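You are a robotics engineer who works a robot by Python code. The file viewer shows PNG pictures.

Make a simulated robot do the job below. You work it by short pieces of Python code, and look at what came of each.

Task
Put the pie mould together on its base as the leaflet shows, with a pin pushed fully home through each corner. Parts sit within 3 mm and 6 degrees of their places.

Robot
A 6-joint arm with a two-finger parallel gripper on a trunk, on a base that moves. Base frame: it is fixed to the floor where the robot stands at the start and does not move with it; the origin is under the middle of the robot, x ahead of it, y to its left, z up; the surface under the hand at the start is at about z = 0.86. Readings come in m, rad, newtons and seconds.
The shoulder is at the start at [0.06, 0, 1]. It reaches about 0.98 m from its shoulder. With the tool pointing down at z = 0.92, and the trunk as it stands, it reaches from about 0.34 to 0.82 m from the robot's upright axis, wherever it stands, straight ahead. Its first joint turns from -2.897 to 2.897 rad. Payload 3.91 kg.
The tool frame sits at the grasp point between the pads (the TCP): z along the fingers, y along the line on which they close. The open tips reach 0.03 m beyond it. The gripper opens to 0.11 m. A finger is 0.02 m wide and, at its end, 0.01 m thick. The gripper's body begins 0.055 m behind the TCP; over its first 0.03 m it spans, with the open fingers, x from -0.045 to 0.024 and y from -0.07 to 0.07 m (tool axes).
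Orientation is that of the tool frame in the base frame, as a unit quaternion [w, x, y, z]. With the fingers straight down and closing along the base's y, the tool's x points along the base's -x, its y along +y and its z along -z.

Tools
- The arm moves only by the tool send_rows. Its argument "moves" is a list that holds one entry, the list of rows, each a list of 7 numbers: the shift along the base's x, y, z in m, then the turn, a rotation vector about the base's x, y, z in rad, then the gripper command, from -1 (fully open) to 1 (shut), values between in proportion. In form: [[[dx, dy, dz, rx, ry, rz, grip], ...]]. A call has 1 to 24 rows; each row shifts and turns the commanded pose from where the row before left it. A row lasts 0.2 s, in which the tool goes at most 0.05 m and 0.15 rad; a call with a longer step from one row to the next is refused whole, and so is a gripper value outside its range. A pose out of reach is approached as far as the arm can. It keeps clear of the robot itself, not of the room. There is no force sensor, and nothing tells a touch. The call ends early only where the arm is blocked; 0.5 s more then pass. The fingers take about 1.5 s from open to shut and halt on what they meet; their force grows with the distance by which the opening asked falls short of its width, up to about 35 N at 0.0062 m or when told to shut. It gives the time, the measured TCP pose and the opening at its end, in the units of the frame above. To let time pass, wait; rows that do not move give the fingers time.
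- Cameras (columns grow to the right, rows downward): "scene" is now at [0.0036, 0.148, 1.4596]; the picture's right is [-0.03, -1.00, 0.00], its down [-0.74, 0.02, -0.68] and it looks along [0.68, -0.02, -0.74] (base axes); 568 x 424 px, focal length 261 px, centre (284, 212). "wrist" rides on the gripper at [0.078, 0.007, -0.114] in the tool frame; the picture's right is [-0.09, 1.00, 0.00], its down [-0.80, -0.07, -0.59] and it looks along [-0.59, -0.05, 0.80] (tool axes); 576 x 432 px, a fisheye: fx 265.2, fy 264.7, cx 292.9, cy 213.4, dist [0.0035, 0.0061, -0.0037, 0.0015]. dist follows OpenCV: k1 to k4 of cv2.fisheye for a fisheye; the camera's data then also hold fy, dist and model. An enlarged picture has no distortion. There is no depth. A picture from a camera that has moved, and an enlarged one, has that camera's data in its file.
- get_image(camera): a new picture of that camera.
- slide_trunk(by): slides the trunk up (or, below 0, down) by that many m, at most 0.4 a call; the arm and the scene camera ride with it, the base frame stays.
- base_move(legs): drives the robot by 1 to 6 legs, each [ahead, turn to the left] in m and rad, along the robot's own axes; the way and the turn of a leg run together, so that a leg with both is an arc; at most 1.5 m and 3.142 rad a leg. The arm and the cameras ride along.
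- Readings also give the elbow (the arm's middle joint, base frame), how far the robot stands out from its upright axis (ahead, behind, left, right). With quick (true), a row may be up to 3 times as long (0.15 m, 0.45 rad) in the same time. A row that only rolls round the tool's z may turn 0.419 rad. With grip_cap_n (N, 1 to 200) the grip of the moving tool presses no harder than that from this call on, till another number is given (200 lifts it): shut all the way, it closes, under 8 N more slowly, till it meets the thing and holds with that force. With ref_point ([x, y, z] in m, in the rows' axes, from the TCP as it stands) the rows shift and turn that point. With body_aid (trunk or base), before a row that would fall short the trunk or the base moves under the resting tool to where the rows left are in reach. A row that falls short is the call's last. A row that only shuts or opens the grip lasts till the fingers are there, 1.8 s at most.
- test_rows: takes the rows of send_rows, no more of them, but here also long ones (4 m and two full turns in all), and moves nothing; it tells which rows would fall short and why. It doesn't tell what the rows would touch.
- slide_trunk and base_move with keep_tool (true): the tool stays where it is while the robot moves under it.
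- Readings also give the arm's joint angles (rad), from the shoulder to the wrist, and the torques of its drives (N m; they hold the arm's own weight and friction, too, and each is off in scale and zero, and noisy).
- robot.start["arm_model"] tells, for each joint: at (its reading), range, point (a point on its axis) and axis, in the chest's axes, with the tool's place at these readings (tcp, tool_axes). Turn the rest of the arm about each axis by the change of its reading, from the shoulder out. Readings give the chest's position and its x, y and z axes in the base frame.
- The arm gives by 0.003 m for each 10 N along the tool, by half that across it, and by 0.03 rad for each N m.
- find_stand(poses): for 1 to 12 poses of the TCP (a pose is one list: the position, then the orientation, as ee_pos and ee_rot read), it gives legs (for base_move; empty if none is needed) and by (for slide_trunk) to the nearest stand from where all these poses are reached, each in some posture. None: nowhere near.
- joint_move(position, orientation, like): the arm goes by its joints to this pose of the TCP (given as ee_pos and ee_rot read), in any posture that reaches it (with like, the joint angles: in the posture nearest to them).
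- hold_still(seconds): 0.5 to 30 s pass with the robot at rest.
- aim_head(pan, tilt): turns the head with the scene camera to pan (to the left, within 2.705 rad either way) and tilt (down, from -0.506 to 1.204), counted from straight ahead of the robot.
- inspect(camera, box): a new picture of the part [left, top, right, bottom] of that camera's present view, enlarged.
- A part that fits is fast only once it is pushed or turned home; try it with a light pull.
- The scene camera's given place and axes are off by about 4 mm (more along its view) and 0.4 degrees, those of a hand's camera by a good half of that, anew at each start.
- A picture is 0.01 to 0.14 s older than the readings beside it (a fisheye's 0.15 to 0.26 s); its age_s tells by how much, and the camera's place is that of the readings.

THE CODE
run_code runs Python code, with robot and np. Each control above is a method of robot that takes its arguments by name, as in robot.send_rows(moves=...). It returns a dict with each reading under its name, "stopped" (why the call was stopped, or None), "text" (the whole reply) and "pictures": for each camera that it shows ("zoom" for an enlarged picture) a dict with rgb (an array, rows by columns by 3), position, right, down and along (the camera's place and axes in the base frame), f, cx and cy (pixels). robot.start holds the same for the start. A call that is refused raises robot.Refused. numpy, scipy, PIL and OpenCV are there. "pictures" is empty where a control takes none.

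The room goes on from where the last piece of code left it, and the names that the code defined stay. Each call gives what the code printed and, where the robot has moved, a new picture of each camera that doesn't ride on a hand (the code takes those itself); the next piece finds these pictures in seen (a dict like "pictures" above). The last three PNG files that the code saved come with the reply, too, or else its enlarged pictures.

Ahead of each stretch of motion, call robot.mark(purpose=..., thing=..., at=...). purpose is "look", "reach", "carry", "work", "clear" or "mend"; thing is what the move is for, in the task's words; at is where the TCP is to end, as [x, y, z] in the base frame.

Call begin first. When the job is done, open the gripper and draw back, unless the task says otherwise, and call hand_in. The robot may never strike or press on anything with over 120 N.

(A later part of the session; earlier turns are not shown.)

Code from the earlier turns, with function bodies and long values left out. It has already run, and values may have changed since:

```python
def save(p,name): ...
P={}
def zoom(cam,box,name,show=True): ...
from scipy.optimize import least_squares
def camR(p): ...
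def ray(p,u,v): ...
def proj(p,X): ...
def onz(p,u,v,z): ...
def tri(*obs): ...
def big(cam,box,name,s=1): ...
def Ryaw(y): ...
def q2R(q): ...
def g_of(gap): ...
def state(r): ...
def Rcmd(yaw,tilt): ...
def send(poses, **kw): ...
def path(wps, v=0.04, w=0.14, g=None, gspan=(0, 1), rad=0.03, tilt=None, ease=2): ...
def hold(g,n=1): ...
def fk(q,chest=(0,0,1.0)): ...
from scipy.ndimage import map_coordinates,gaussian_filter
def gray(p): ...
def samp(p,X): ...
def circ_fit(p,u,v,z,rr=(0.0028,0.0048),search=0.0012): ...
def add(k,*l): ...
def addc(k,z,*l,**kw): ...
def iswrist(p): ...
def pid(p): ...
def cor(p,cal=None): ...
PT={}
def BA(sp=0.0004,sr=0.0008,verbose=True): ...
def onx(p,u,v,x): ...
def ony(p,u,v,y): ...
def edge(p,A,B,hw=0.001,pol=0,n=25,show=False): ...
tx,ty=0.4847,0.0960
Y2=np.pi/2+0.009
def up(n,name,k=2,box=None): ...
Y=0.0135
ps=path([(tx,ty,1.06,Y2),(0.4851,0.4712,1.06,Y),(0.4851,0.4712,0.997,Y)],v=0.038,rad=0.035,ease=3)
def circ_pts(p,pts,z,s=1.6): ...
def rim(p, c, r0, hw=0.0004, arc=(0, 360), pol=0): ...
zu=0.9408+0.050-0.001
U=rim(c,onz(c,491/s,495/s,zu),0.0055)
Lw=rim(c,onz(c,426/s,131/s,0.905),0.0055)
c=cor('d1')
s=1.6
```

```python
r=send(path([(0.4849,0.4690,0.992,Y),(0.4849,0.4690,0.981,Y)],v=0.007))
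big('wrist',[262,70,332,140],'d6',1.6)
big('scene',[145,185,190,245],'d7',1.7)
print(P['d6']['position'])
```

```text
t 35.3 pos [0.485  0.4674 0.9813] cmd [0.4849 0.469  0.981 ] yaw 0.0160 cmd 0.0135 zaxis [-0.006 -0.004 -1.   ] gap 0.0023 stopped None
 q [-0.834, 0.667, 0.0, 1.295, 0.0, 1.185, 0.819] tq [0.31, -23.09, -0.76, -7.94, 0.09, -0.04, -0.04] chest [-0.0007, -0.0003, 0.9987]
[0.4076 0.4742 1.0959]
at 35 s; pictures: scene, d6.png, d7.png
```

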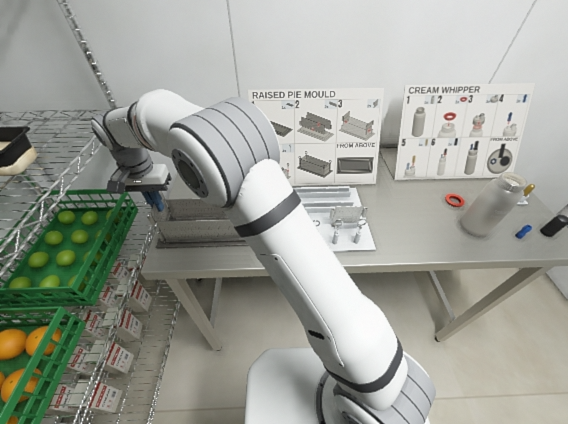

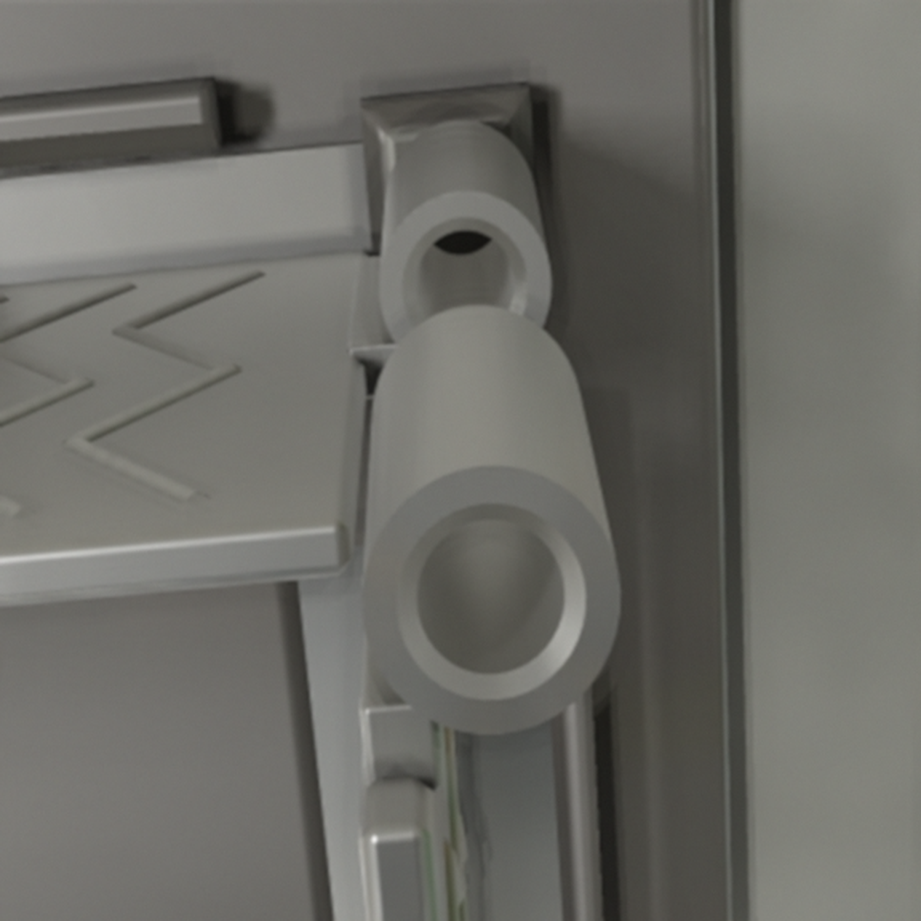

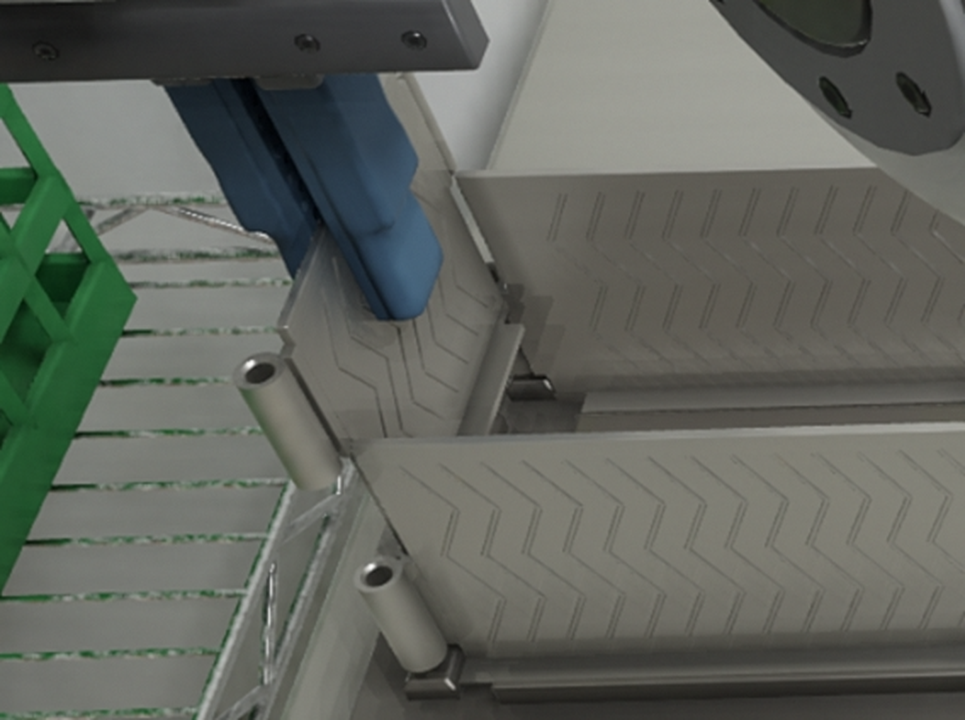

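```python
c=cor('d6');s=1.6; print(c['position'])
zu=c['position'][2]-(1.1128-0.9898)
U=rim(c,onz(c,492/s,600/s,zu),0.0053);print('upper',U)
print('upper bottom',rim(c,np.r_[U[0][:2],zu-0.032],0.0053,0.0008,arc=(120,240)))
for zz in [0.9035,0.905]: print('lower',rim(c,onz(c,466/s,284/s,zz),0.0053,arc=(70,290)))
```

```text
[0.4087 0.4725 1.0959]
upper (array([0.4412, 0.4727, 0.9729]), np.float64(5.34), 0.001)
upper bottom (array([0.4408, 0.4725, 0.9409]), np.float64(5.3), 0.002)
lower (array([0.441 , 0.4723, 0.9035]), np.float64(5.24), 0.002)
lower (array([0.4408, 0.4723, 0.905 ]), np.float64(5.2), 0.002)
at 35 s; pictures: none, as the robot has not moved
```

```python
r=send(path([(0.4847,0.4689,0.9440,Y)],v=0.008))
big('wrist',[262,70,332,140],'d8',1.6)
big('scene',[145,190,190,250],'d9',1.7)
print(P['d8']['position'])
```

```text
t 36.8 pos [0.4849 0.4694 0.9447] cmd [0.4847 0.4689 0.944 ] yaw 0.0140 cmd 0.0135 zaxis [-0.0039 -0.008  -1.    ] gap 0.0023 stopped None
 q [-0.834, 0.698, 0.0, 1.335, -0.002, 1.114, 0.82] tq [-0.88, -21.88, -0.72, -8.55, 0.18, -0.29, -0.05] chest [-0.0009, -0.0005, 0.9988]
[0.4079 0.476  1.0603]
at 37 s; pictures: scene, d8.png, d9.png
```

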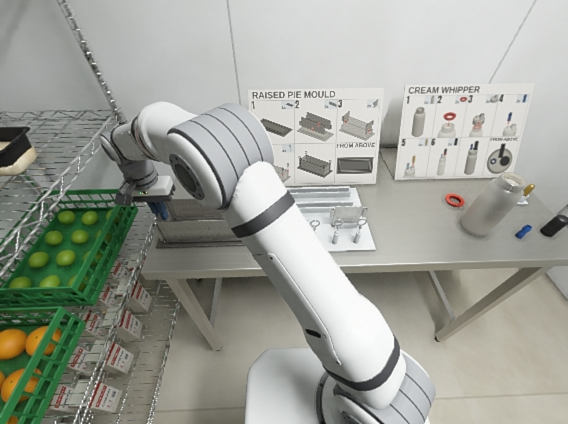

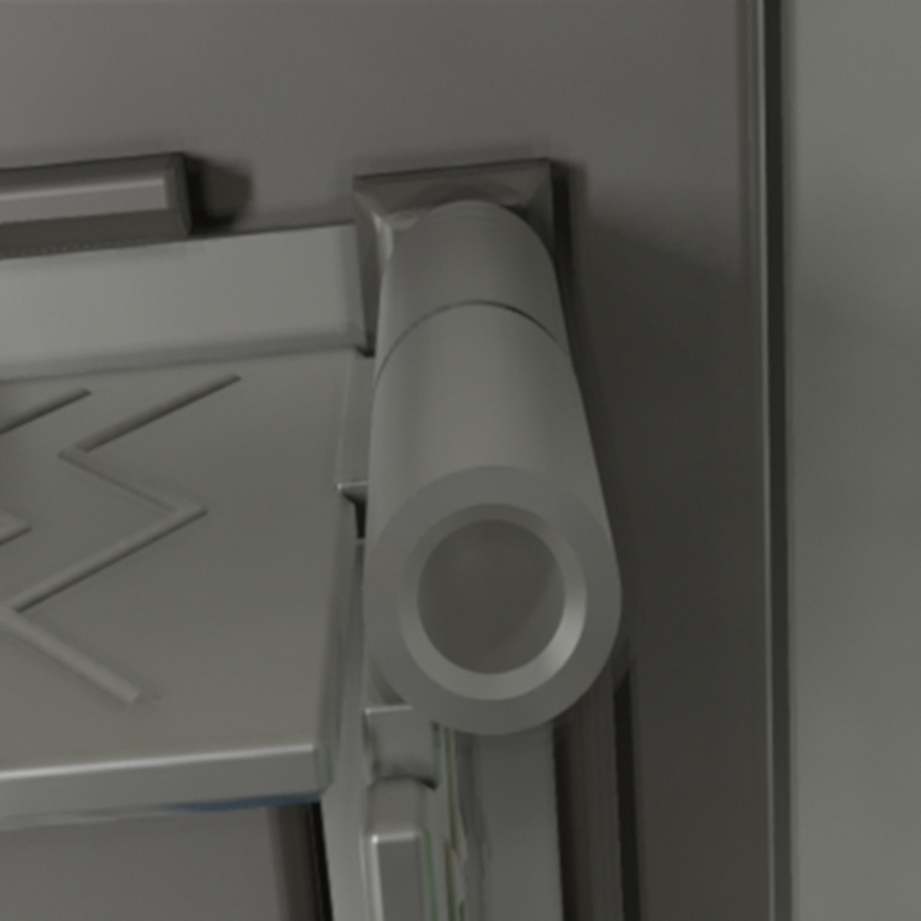

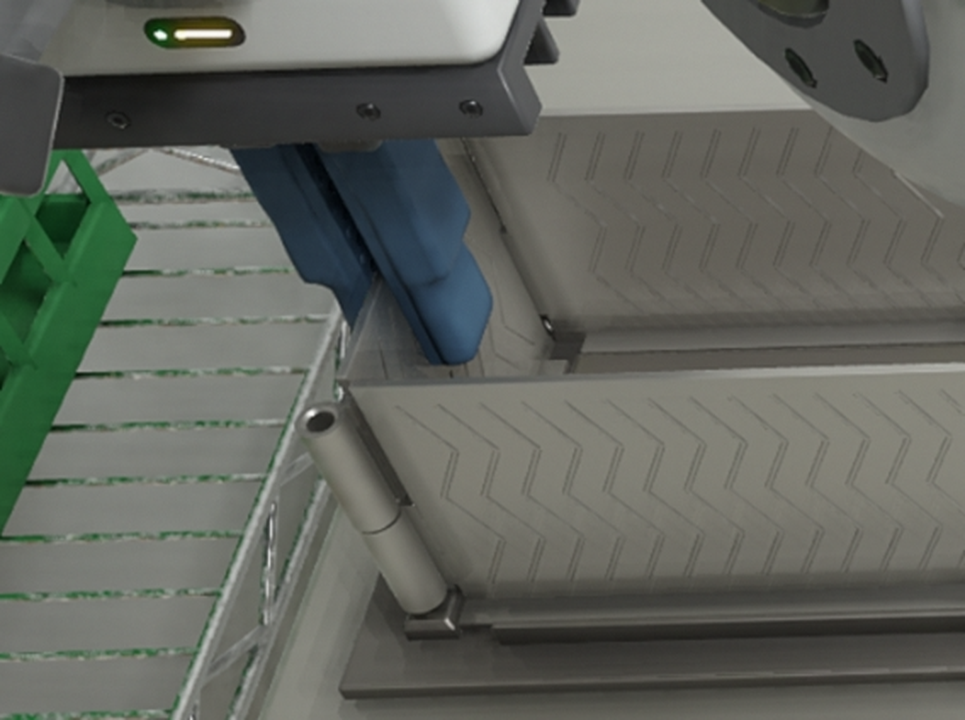

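```python
robot.mark(purpose='clear',thing='short wall of the pie mould',at=[0.485,0.469,1.0])
r=send(hold(g_of(0.028),1))
big('wrist',[242,60,352,170],'e0',1.6)
robot.mark(purpose='reach',thing='second short wall of the pie mould',at=[0.4878,-0.0447,0.947])
tx,ty=0.4858,-0.0432; Y2=-np.pi/2+0.010
ps=path([(0.4847,0.4689,1.035,Y),(tx,ty,1.035,Y2),(tx,ty,0.947,Y2)],v=0.042,rad=0.035,ease=3); print(len(ps))
r=send(ps)
big('wrist',[200,0,400,240],'e1',1.6)
big('scene',[318,185,378,245],'e2',1.7)
big('scene',[148,190,268,256],'e3',1.7)
print(P['e1']['position'])
```

```text
t 37.6 pos [0.4845 0.4689 0.944 ] cmd [0.4847 0.4689 0.944 ] yaw 0.0120 cmd 0.0135 zaxis [-0.004 -0.    -1.   ] gap 0.0284 stopped None
 q [-0.834, 0.698, 0.0, 1.339, 0.003, 1.105, 0.819] tq [0.17, -23.37, -0.35, -7.84, 0.14, -0.06, -0.04] chest [-0.0008, -0.0003, 0.9987]
19
t 41.8 pos [ 0.4867 -0.0448  0.9466] cmd [ 0.4858 -0.0432  0.947 ] yaw -1.5595 cmd -1.5608 zaxis [ 0.0014 -0.0014 -1.    ] gap 0.0284 stopped None
 q [0.103, 0.246, 0.0, 2.082, -0.002, 0.813, 1.457] tq [-0.52, -14.29, -0.45, -6.63, 0.1, 0.01, 0.02] chest [-0.0006, -0.0004, 0.9988]
[0.4936 0.0327 1.0629]
at 42 s; pictures: scene, e1.png, e2.png, e3.png
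```

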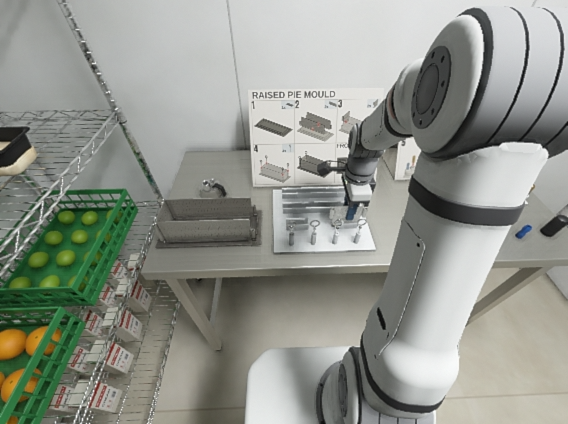

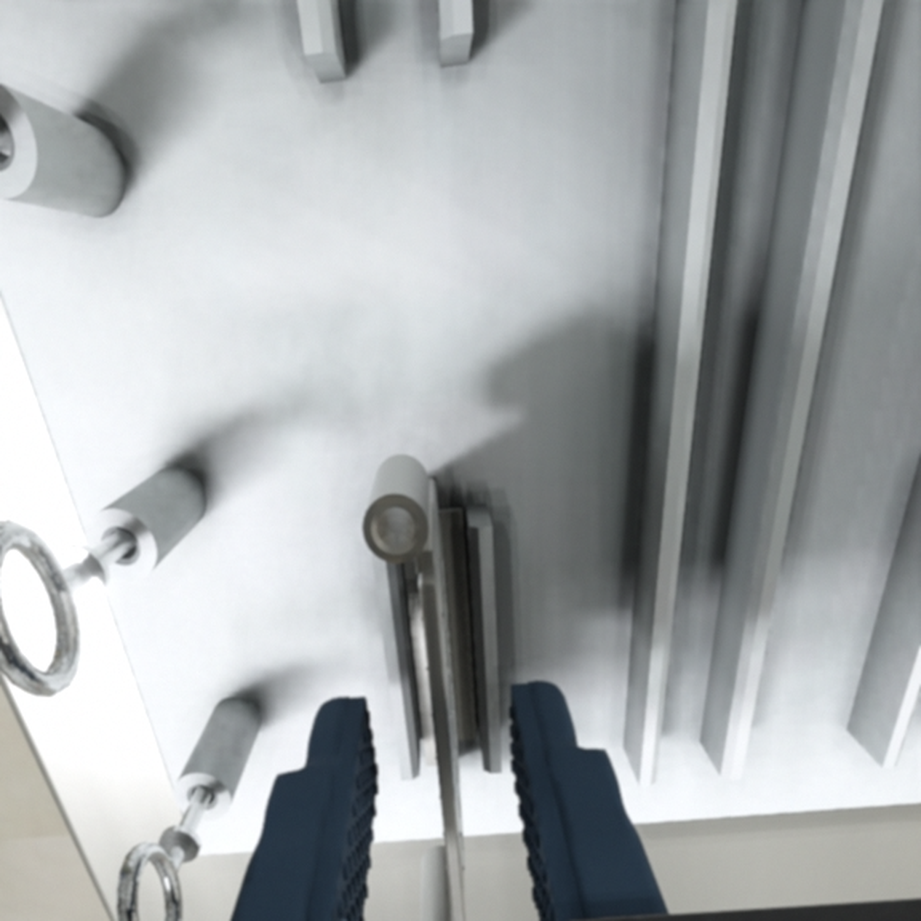

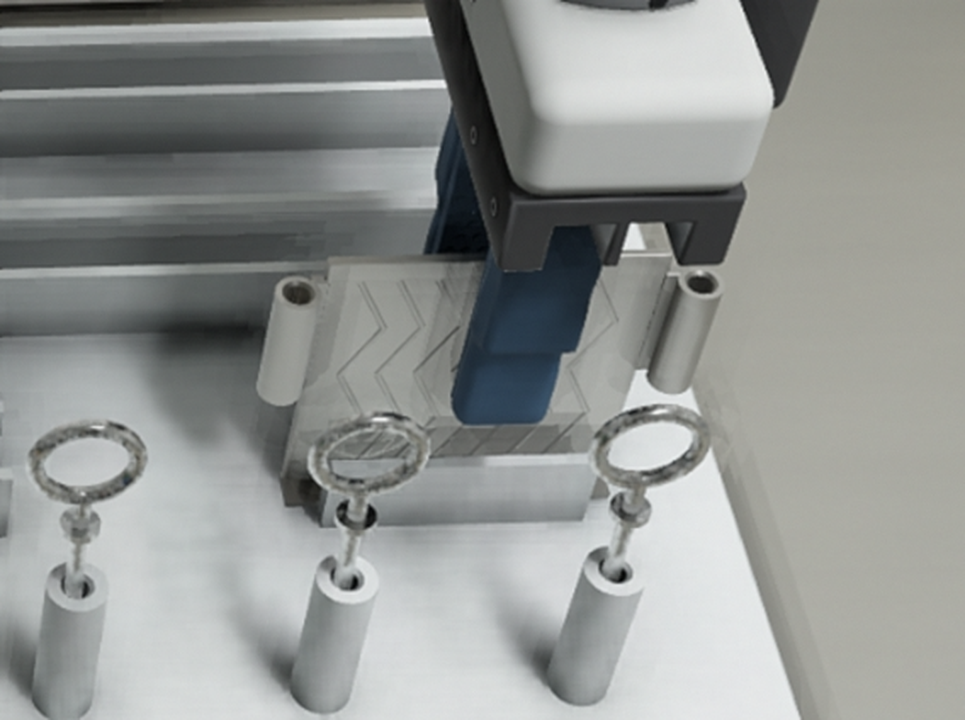

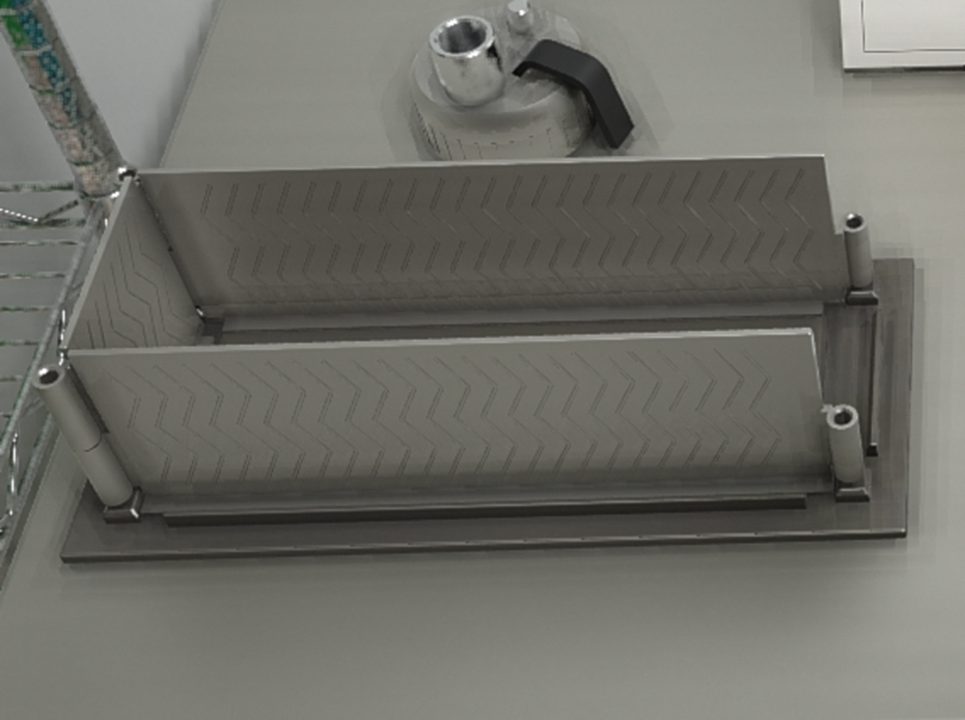

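```python
s=1.7
f=onx(cor('e2'),501/s,424/s,0.4878-0.024);a=onz(cor('e2'),328/s,261/s,0.9468);b=onz(cor('e2'),669/s,256/s,0.9468)
ih=(a[1]+b[1])/2-f[1]; print(f,a,b,ih)   # +y becomes -x after the +90 deg turn
add('h3',('e1',128,543,1.6)); add('h4',('e1',204,797,1.6)); addc('shB_L',0.94,('e1',396,528,1.6))
r=send(hold(1.0,1))
robot.mark(purpose='carry',thing='second short wall of the pie mould',at=[0.491,0.2235,0.945])
X=0.4890+float(np.clip(ih,-.002,.002))
ps=path([(tx,ty,1.06,Y2),(X,0.2234,1.06,Y),(X,0.2234,0.995,Y)],v=0.038,rad=0.035,ease=3); print(len(ps))
r=send(ps)
big('wrist',[200,20,400,240],'e4',1.6)
big('wrist',[245,70,320,145],'e5',1.6)
big('scene',[228,175,278,245],'e6',1.7)
print(P['e4']['position'])
```

```text
[ 0.4638 -0.0458  0.9168] [ 0.4876 -0.0054  0.9468] [ 0.4874 -0.0832  0.9468] 0.0015316020924860674
shB_L e1 [247.5 330. ] [247.2826 330.5054   0.0051   7.1845]
t 42.6 pos [ 0.4873 -0.0442  0.9478] cmd [ 0.4858 -0.0432  0.947 ] yaw -1.5595 cmd -1.5608 zaxis [ 0.0014 -0.0014 -1.    ] gap 0.0024 stopped None
 q [0.103, 0.244, 0.0, 2.082, -0.002, 0.815, 1.457] tq [0.07, -13.86, -0.72, -7.03, 0.2, 0.02, -0.07] chest [-0.0008, -0.0004, 0.9987]
18
t 46.6 pos [0.4908 0.221  0.9975] cmd [0.4905 0.2234 0.995 ] yaw 0.0120 cmd 0.0135 zaxis [ 0.002  0.002 -1.   ] gap 0.0025 stopped None
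 q [-0.475, 0.297, 0.0, 1.848, 0.0, 0.993, 0.464] tq [0.36, -15.45, -0.49, -8.11, -0.02, -0.03, 0.03] chest [-0.0008, -0.0004, 0.9988]
[0.4145 0.2282 1.1124]
at 47 s; pictures: scene, e4.png, e5.png, e6.png
```

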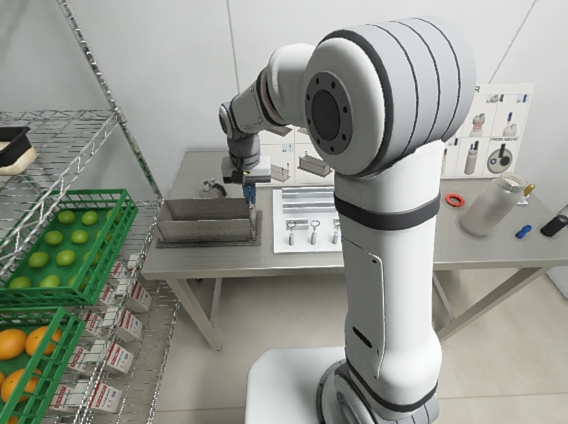

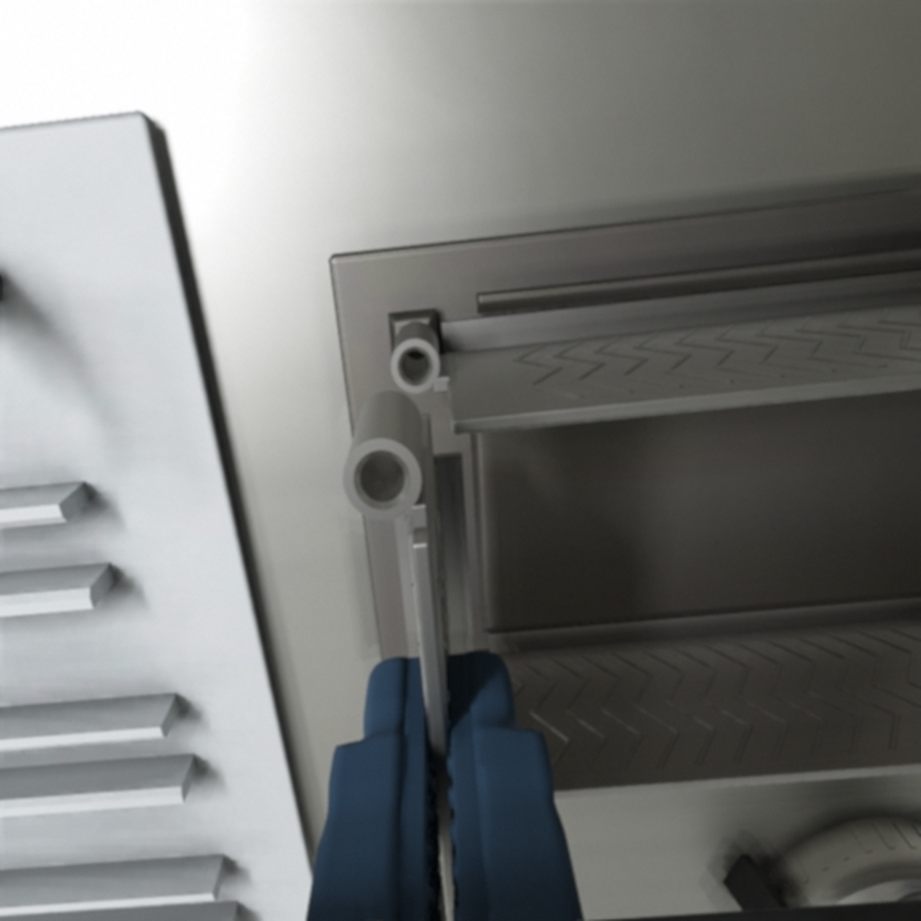

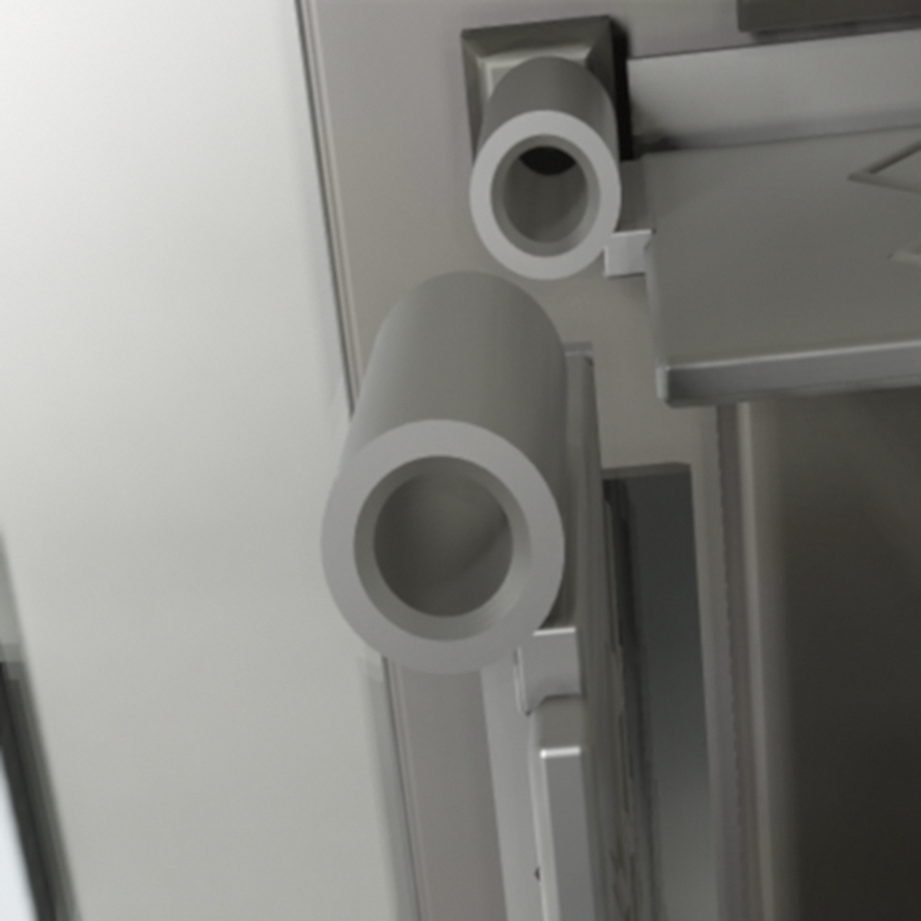

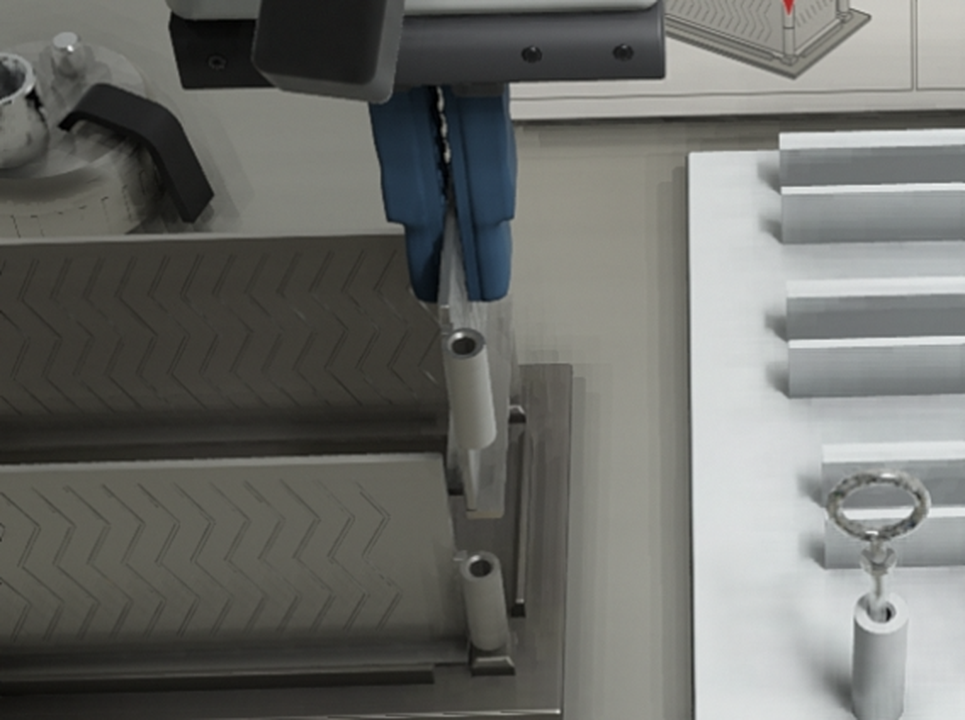

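```python
c=cor('e5');s=1.6; print(c['position'])
zu=c['position'][2]-0.1225
U=rim(c,onz(c,443/s,546/s,zu),0.0053);print('upper',U)
print('upper bottom',rim(c,np.r_[U[0][:2],zu-0.032],0.0053,0.0008,arc=(120,240)))
for zz in [0.9035,0.905]: print('lower',rim(c,onz(c,545/s,194/s,zz),0.0053))
print('inner foot corner',onz(c,690/s,465/s,zu-0.073),'outer foot corner',onz(c,592/s,345/s,zu-0.073))
s=1.7
print('tri upper',tri((cor('e5'),443/1.6,546/1.6),(cor('e6'),465/s,343/s)))
print('tri lower',tri((cor('e5'),545/1.6,194/1.6),(cor('e6'),480/s,565/s)))
c=cor('e4');s=1.6
print('far wall top',onz(c,560/s,790/s,0.9445),onz(c,920/s,765/s,0.9445),'near wall top',onz(c,455/s,432/s,0.9445),onz(c,920/s,390/s,0.9445))
```

```text
[0.4156 0.2265 1.1124]
upper (array([0.4473, 0.2179, 0.9899]), np.float64(5.34), 0.001)
upper bottom (array([0.4471, 0.218 , 0.9579]), np.float64(5.29), 0.01)
lower (array([0.4468, 0.2215, 0.9035]), np.float64(5.25), 0.002)
lower (array([0.4466, 0.2216, 0.905 ]), np.float64(5.21), 0.002)
inner foot corner [0.462  0.2303 0.9169] outer foot corner [0.4539 0.2242 0.9169]
tri upper (array([0.4479, 0.2173, 0.9876]), [0.5, 0.5])
tri lower (array([0.4468, 0.2208, 0.9035]), [0.7, 0.7])
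far wall top [0.5315 0.2486 0.9445] [0.5311 0.3308 0.9445] near wall top [0.4517 0.2287 0.9445] [0.4514 0.3106 0.9445]
at 47 s; pictures: none, as the robot has not moved
```

```python
r=send(path([(0.4890,0.2263,0.992,Y),(0.4890,0.2263,0.981,Y)],v=0.007))
big('wrist',[245,70,320,145],'e7',1.6)
big('scene',[228,180,278,248],'e8',1.7)
c=cor('e7');s=1.6; print(c['position'])
zu=c['position'][2]-0.1225
U=rim(c,onz(c,443/s,546/s,zu),0.0053);print('upper',U)
print('upper bottom',rim(c,np.r_[U[0][:2],zu-0.032],0.0053,0.0008,arc=(120,240)))
print('lower',rim(c,np.r_[U[0][:2]+[0.0005,0.0005],0.9035],0.0053,0.0008,arc=(90,270)))
```

```text
t 47.8 pos [0.4914 0.2254 0.9831] cmd [0.489  0.2263 0.981 ] yaw 0.0100 cmd 0.0135 zaxis [ 0.002  0.002 -1.   ] gap 0.0025 stopped None
 q [-0.482, 0.314, 0.0, 1.866, 0.0, 0.96, 0.471] tq [0.62, -15.52, -0.86, -8.01, 0.16, 0.1, -0.07] chest [-0.0007, -0.0003, 0.9987]
[0.4149 0.2296 1.0981]
upper (array([0.4462, 0.221 , 0.9756]), np.float64(5.34), 0.018)
upper bottom (array([0.4459, 0.2211, 0.9436]), np.float64(5.26), 0.018)
lower (array([0.4468, 0.2215, 0.9035]), np.float64(5.29), 0.002)
at 48 s; pictures: scene, e7.png, e8.png
```

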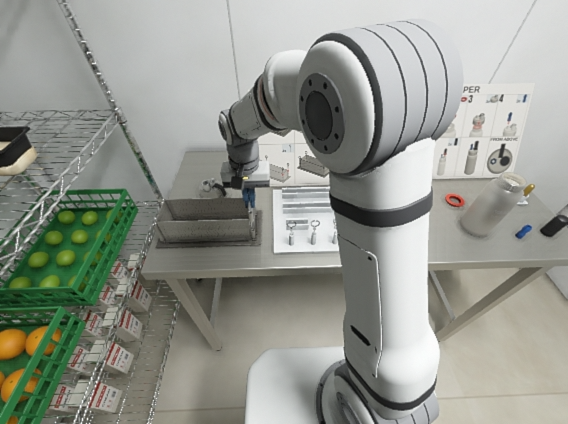

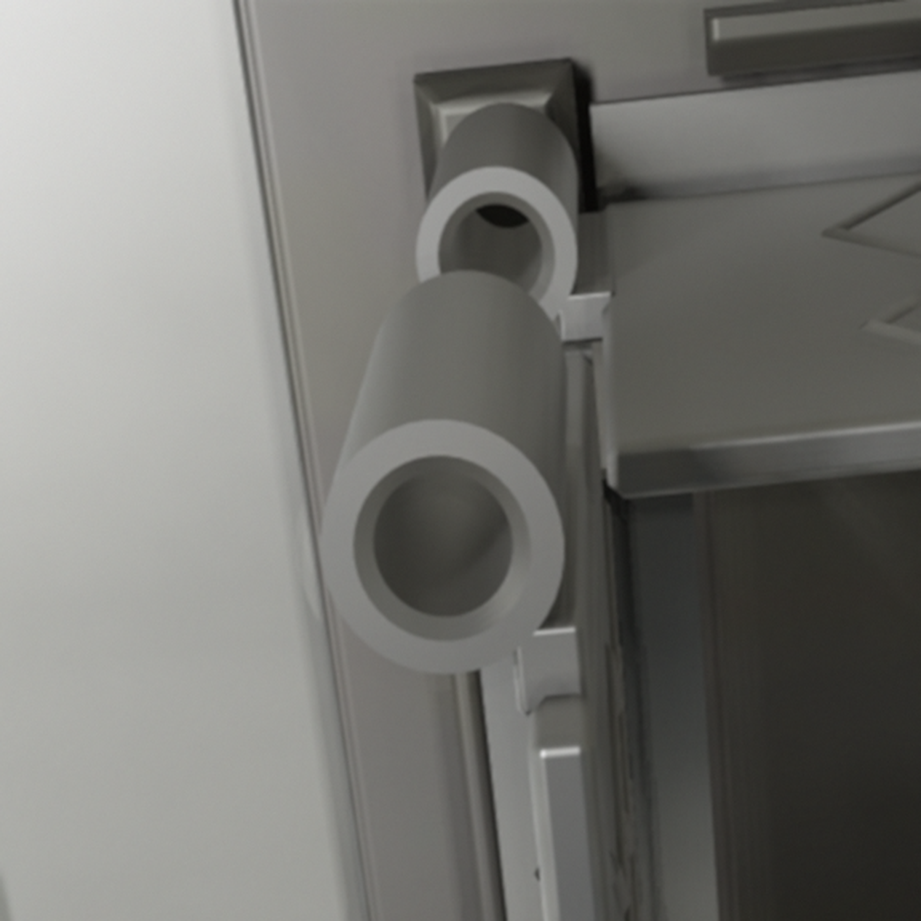

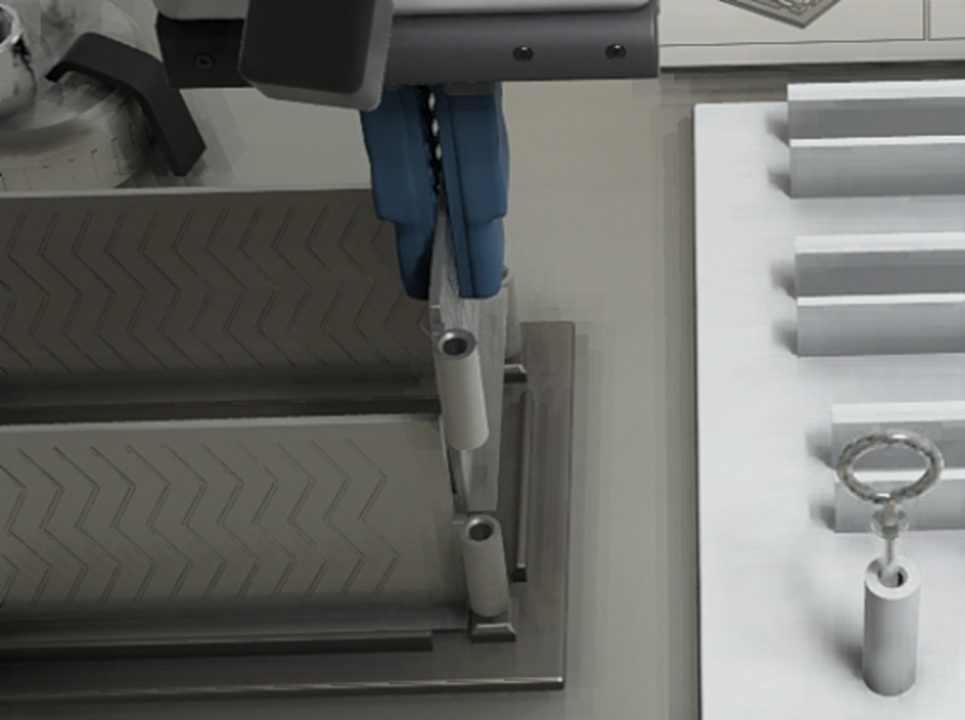

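```python
r=send(path([(0.4891,0.2266,0.9436,Y)],v=0.008))
big('wrist',[245,70,320,145],'e9',1.6)
big('scene',[228,185,278,250],'f1',1.7)
print(P['e9']['position'])
```

```text
t 49.5 pos [0.4892 0.2249 0.9444] cmd [0.4891 0.2266 0.9436] yaw 0.0100 cmd 0.0135 zaxis [ 0.004  0.002 -1.   ] gap 0.0025 stopped None
 q [-0.483, 0.363, 0.0, 1.909, -0.002, 0.866, 0.473] tq [0.33, -15.72, -0.72, -7.01, 0.23, 0.05, -0.02] chest [-0.0008, -0.0004, 0.9988]
[0.4126 0.2303 1.0608]
at 49 s; pictures: scene, e9.png, f1.png
```

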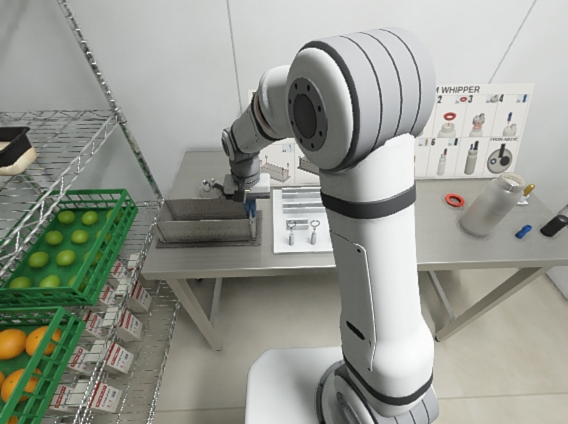

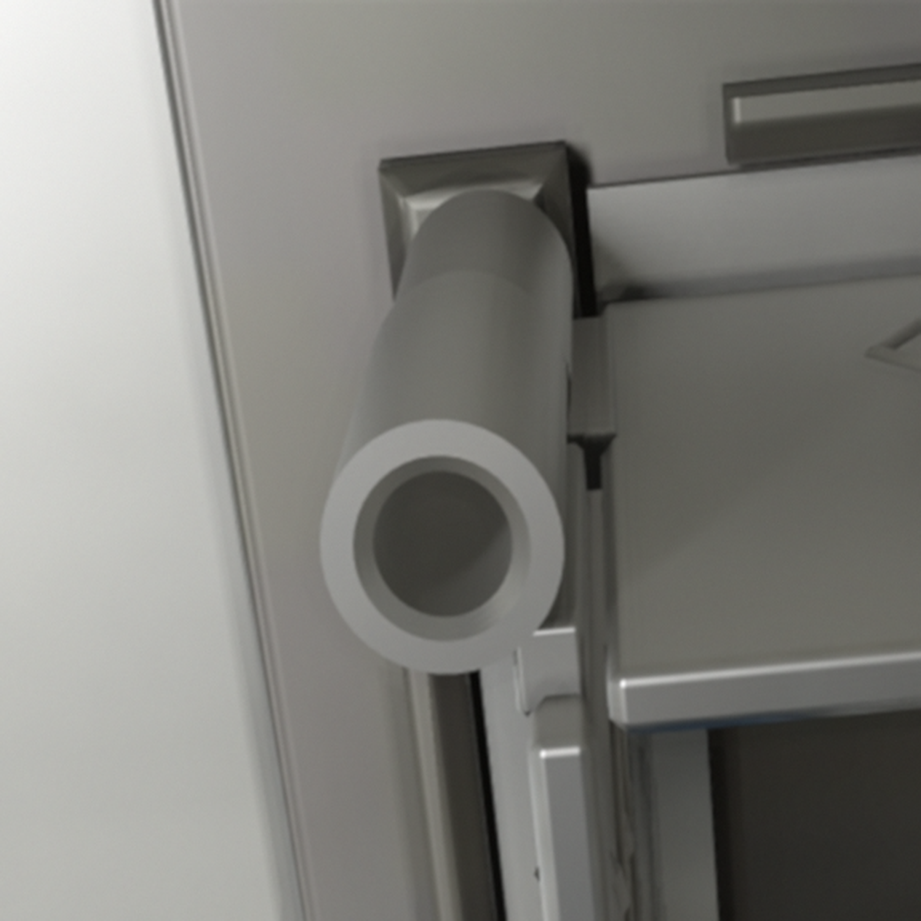

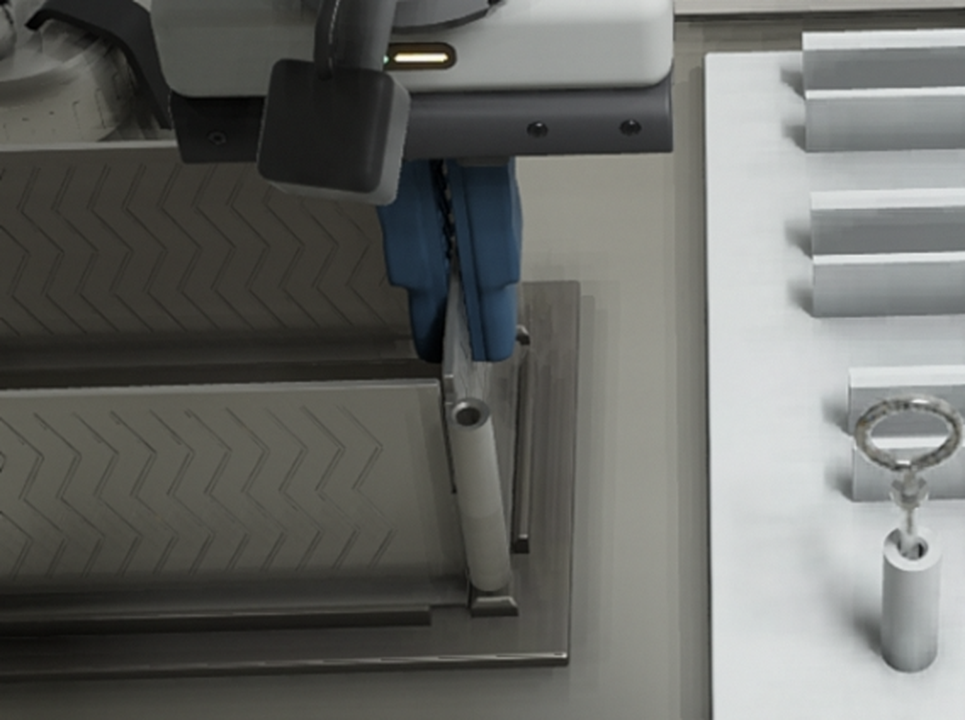

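```python
BA(0.0007,0.0012,False)
for k in ['ring1','h1','ring2','h2','ring3','h3','ring4','h4','rack_nR','shA_L','fl_nR','blk_nR','blk_fL']: print(k,PT[k])
print('collar1',tri((cor('r6'),498/1.8,678/1.8),(cor('x3'),413/1.6,524/1.6)))
print('collar3',tri((cor('r4'),161,192),(cor('x4'),355/1.6,421/1.6)))
print('collar2',tri((cor('c2'),681/1.7,523/1.7),(cor('c1'),778/1.6,534/1.6),(cor('x3'),555/1.6,845/1.6)))
print('collar4',tri((cor('r4'),354,192),(cor('x4'),486/1.6,718/1.6),(cor('e1'),180/1.6,845/1.6)))
c=cor('r6');x=PT['ring1'][0]
print('ring outer',onx(c,372/1.8,540/1.8,x),onx(c,627/1.8,530/1.8,x),'inner',onx(c,409/1.8,540/1.8,x),onx(c,589/1.8,532/1.8,x))
print('collar',onx(c,453/1.8,678/1.8,x),onx(c,543/1.8,678/1.8,x),'shaft',onx(c,486/1.8,740/1.8,x),onx(c,511/1.8,740/1.8,x))
big('scene',[281,218,303,248],'f2',1.7)
big('wrist',[100,60,190,150],'f3',1.6)
```

```text
cost 97.98550176596308 144 scene [-0.8674  3.9124 -2.8611  2.0189  2.6763 -2.5719] wrist [-2.5899  0.9218  0.2854 -0.4677 -1.7417  2.3005] sd [1.3646 1.8784 2.1693 1.9235 1.8109 1.609  0.4131 1.2684 1.7439 1.316  1.5808 1.8328]
(np.float64(0.0036), np.float64(0.148), np.float64(1.4596)) [-0.0556  0.0198  0.0916  0.1862 -0.0237 -0.0502]
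(np.float64(0.0037), np.float64(0.1482), np.float64(1.4596)) [ 0.0448 -0.0166 -0.0972 -0.2014  0.0169  0.0505]
(np.float64(0.3516), np.float64(0.0088), np.float64(1.2777)) [ 0.298  -0.2373 -1.5428 -0.1912 -0.7579 -1.3007]
(np.float64(0.4796), np.float64(0.018), np.float64(1.0648)) [ 0.5557 -0.7661  0.7215 -0.2035  0.2696 -0.8654]
(np.float64(0.4936), np.float64(0.0327), np.float64(1.0629)) [-1.1453  0.0847  1.1305  0.0692  0.931  -0.2406]
(np.float64(0.526), np.float64(0.2673), np.float64(1.0884)) [-0.5602  0.7581  0.3     0.8373  0.4132 -1.4185]
(np.float64(0.5546), np.float64(0.1038), np.float64(1.1308)) [-0.2866  0.3852  1.0184  0.7533  0.3938  1.8724]
(np.float64(0.5579), np.float64(0.103), np.float64(1.0629)) [ 1.271   0.1064 -0.8859  0.2164 -0.6803  0.2784]
(np.float64(0.5581), np.float64(0.1036), np.float64(1.1759)) [ 0.1053 -0.3877 -0.9245  0.2293 -0.1009  1.4313]
bad [('ring2', 'x3', array([0., 4.])), ('ring2', 'c1', array([-1.8,  1.9])), ('h3', 'e1', array([-2.6,  0.9])), ('rack_nR', 'w1', array([-1.1,  2.4])), ('blk_nL', 'w2', array([2.2, 0.9])), ('lf_tR', 'w1', array([-0.7,  2. ])), ('fl_nR', 'b3', array([ 0.8, -2. ])), ('frail_R', 'z5', array([-2. , -1.1]))]
ring1 [0.4242 0.1172 0.9517]
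h1 [0.4242 0.1156 0.9087]
ring2 [0.4249 0.0569 0.9517]
h2 [0.4253 0.0553 0.9085]
ring3 [ 0.4258 -0.0031  0.9514]
h3 [ 0.4257 -0.005   0.9085]
ring4 [ 0.4266 -0.0635  0.9513]
h4 [ 0.4263 -0.0651  0.9086]
rack_nR [ 0.4007 -0.1144  0.8652]
shA_L [0.4812 0.1418 0.9406]
fl_nR [0.457  0.2322 0.8655]
blk_nR [0.4453 0.2196 0.8693]
blk_fL [0.5346 0.472  0.8691]
collar1 (array([0.4243, 0.1165, 0.9289]), [0.1, 0.1])
collar3 (array([ 0.4266, -0.0036,  0.9307]), [0.3, 0.3])
collar2 (array([0.4256, 0.0567, 0.9301]), [0.3, 0.3, 0.3])
collar4 (array([ 0.4264, -0.0642,  0.9296]), [0.3, 0.2, 0.3])
ring outer [0.4242 0.1296 0.9513] [0.4242 0.1041 0.9522] inner [0.4242 0.1259 0.9512] [0.4242 0.1079 0.952 ]
collar [0.4242 0.121  0.9292] [0.4242 0.1118 0.9289] shaft [0.4242 0.1174 0.9188] [0.4242 0.1148 0.9188]
at 49 s; pictures: f2.png, f3.png
```

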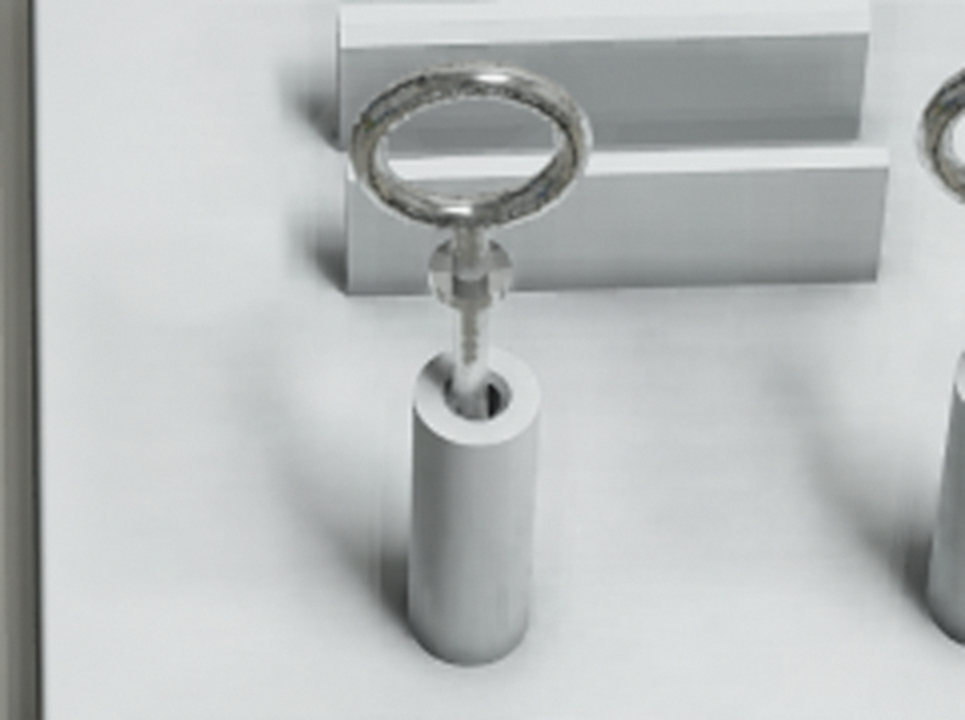

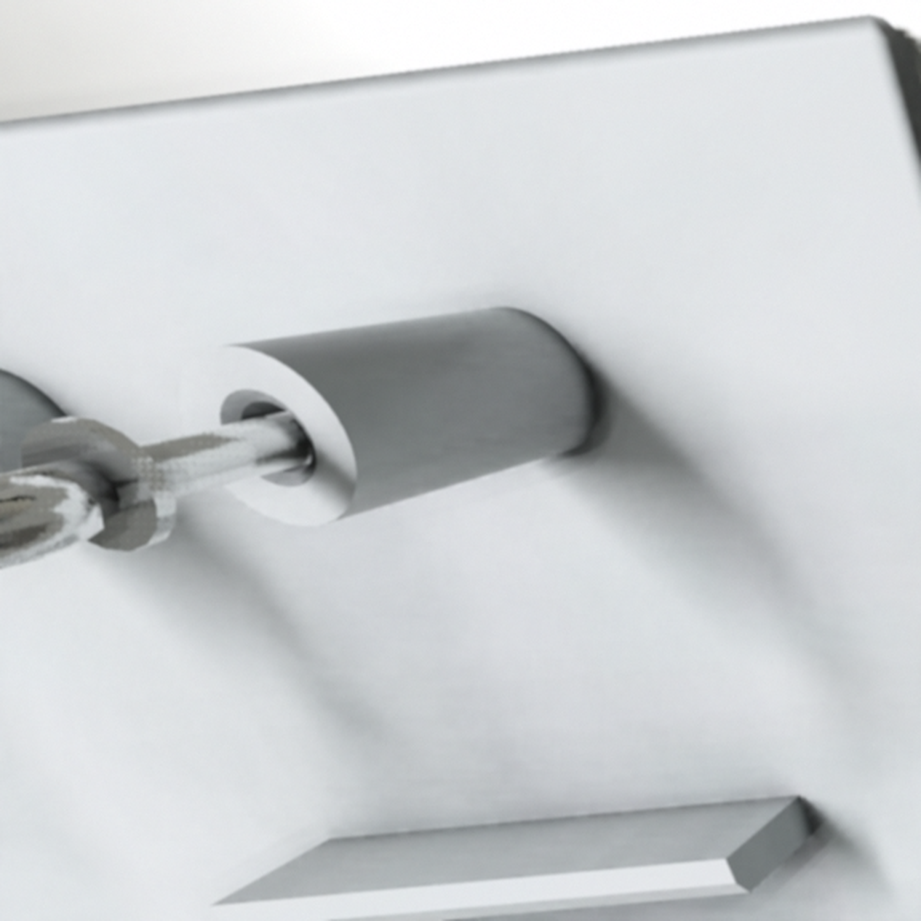

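```python
robot.mark(purpose='clear',thing='second short wall of the pie mould',at=[0.489,0.2266,1.0])
r=send(hold(g_of(0.026),1))
robot.mark(purpose='reach',thing='pin',at=[0.4242,0.1175,0.969])
YP=np.pi/2+0.0135
tx,ty=0.4224,0.1190
ps=path([(0.4891,0.2266,1.0,Y),(0.47,0.195,1.03,0.3),(tx,ty,1.025,YP-0.1),(tx,ty,0.9685,YP)],v=0.03,w=0.145,rad=0.025,ease=2,tilt=(-0.02,0)); print(len(ps))
r=send(ps)
big('wrist',[240,90,360,240],'g1',1.6)
big('scene',[275,205,315,248],'g2',1.7)
big('scene',[148,190,268,256],'g3',1.7)
print(P['g1']['position'])
```

```text
t 50.2 pos [0.4894 0.225  0.9441] cmd [0.4891 0.2266 0.9436] yaw 0.0120 cmd 0.0135 zaxis [ 0.002  0.002 -1.   ] gap 0.0263 stopped None
 q [-0.483, 0.365, 0.0, 1.908, -0.002, 0.867, 0.473] tq [0.25, -16.37, -0.62, -7.41, 0.05, -0.01, 0.01] chest [-0.0008, -0.0003, 0.9987]
15
t 53.6 pos [0.4226 0.1179 0.9694] cmd [0.4224 0.119  0.9685] yaw 1.5821 cmd 1.5843 zaxis [ 0.0001 -0.0141 -0.9999] gap 0.0263 stopped None
 q [-0.323, 0.11, 0.0, 2.194, -0.021, 0.845, -1.246] tq [-0.39, -11.56, -0.48, -6.72, -0.02, 0.0, 0.06] chest [-0.0008, -0.0004, 0.9988]
[0.4153 0.0426 1.0853]
at 54 s; pictures: scene, g1.png, g2.png, g3.png
```

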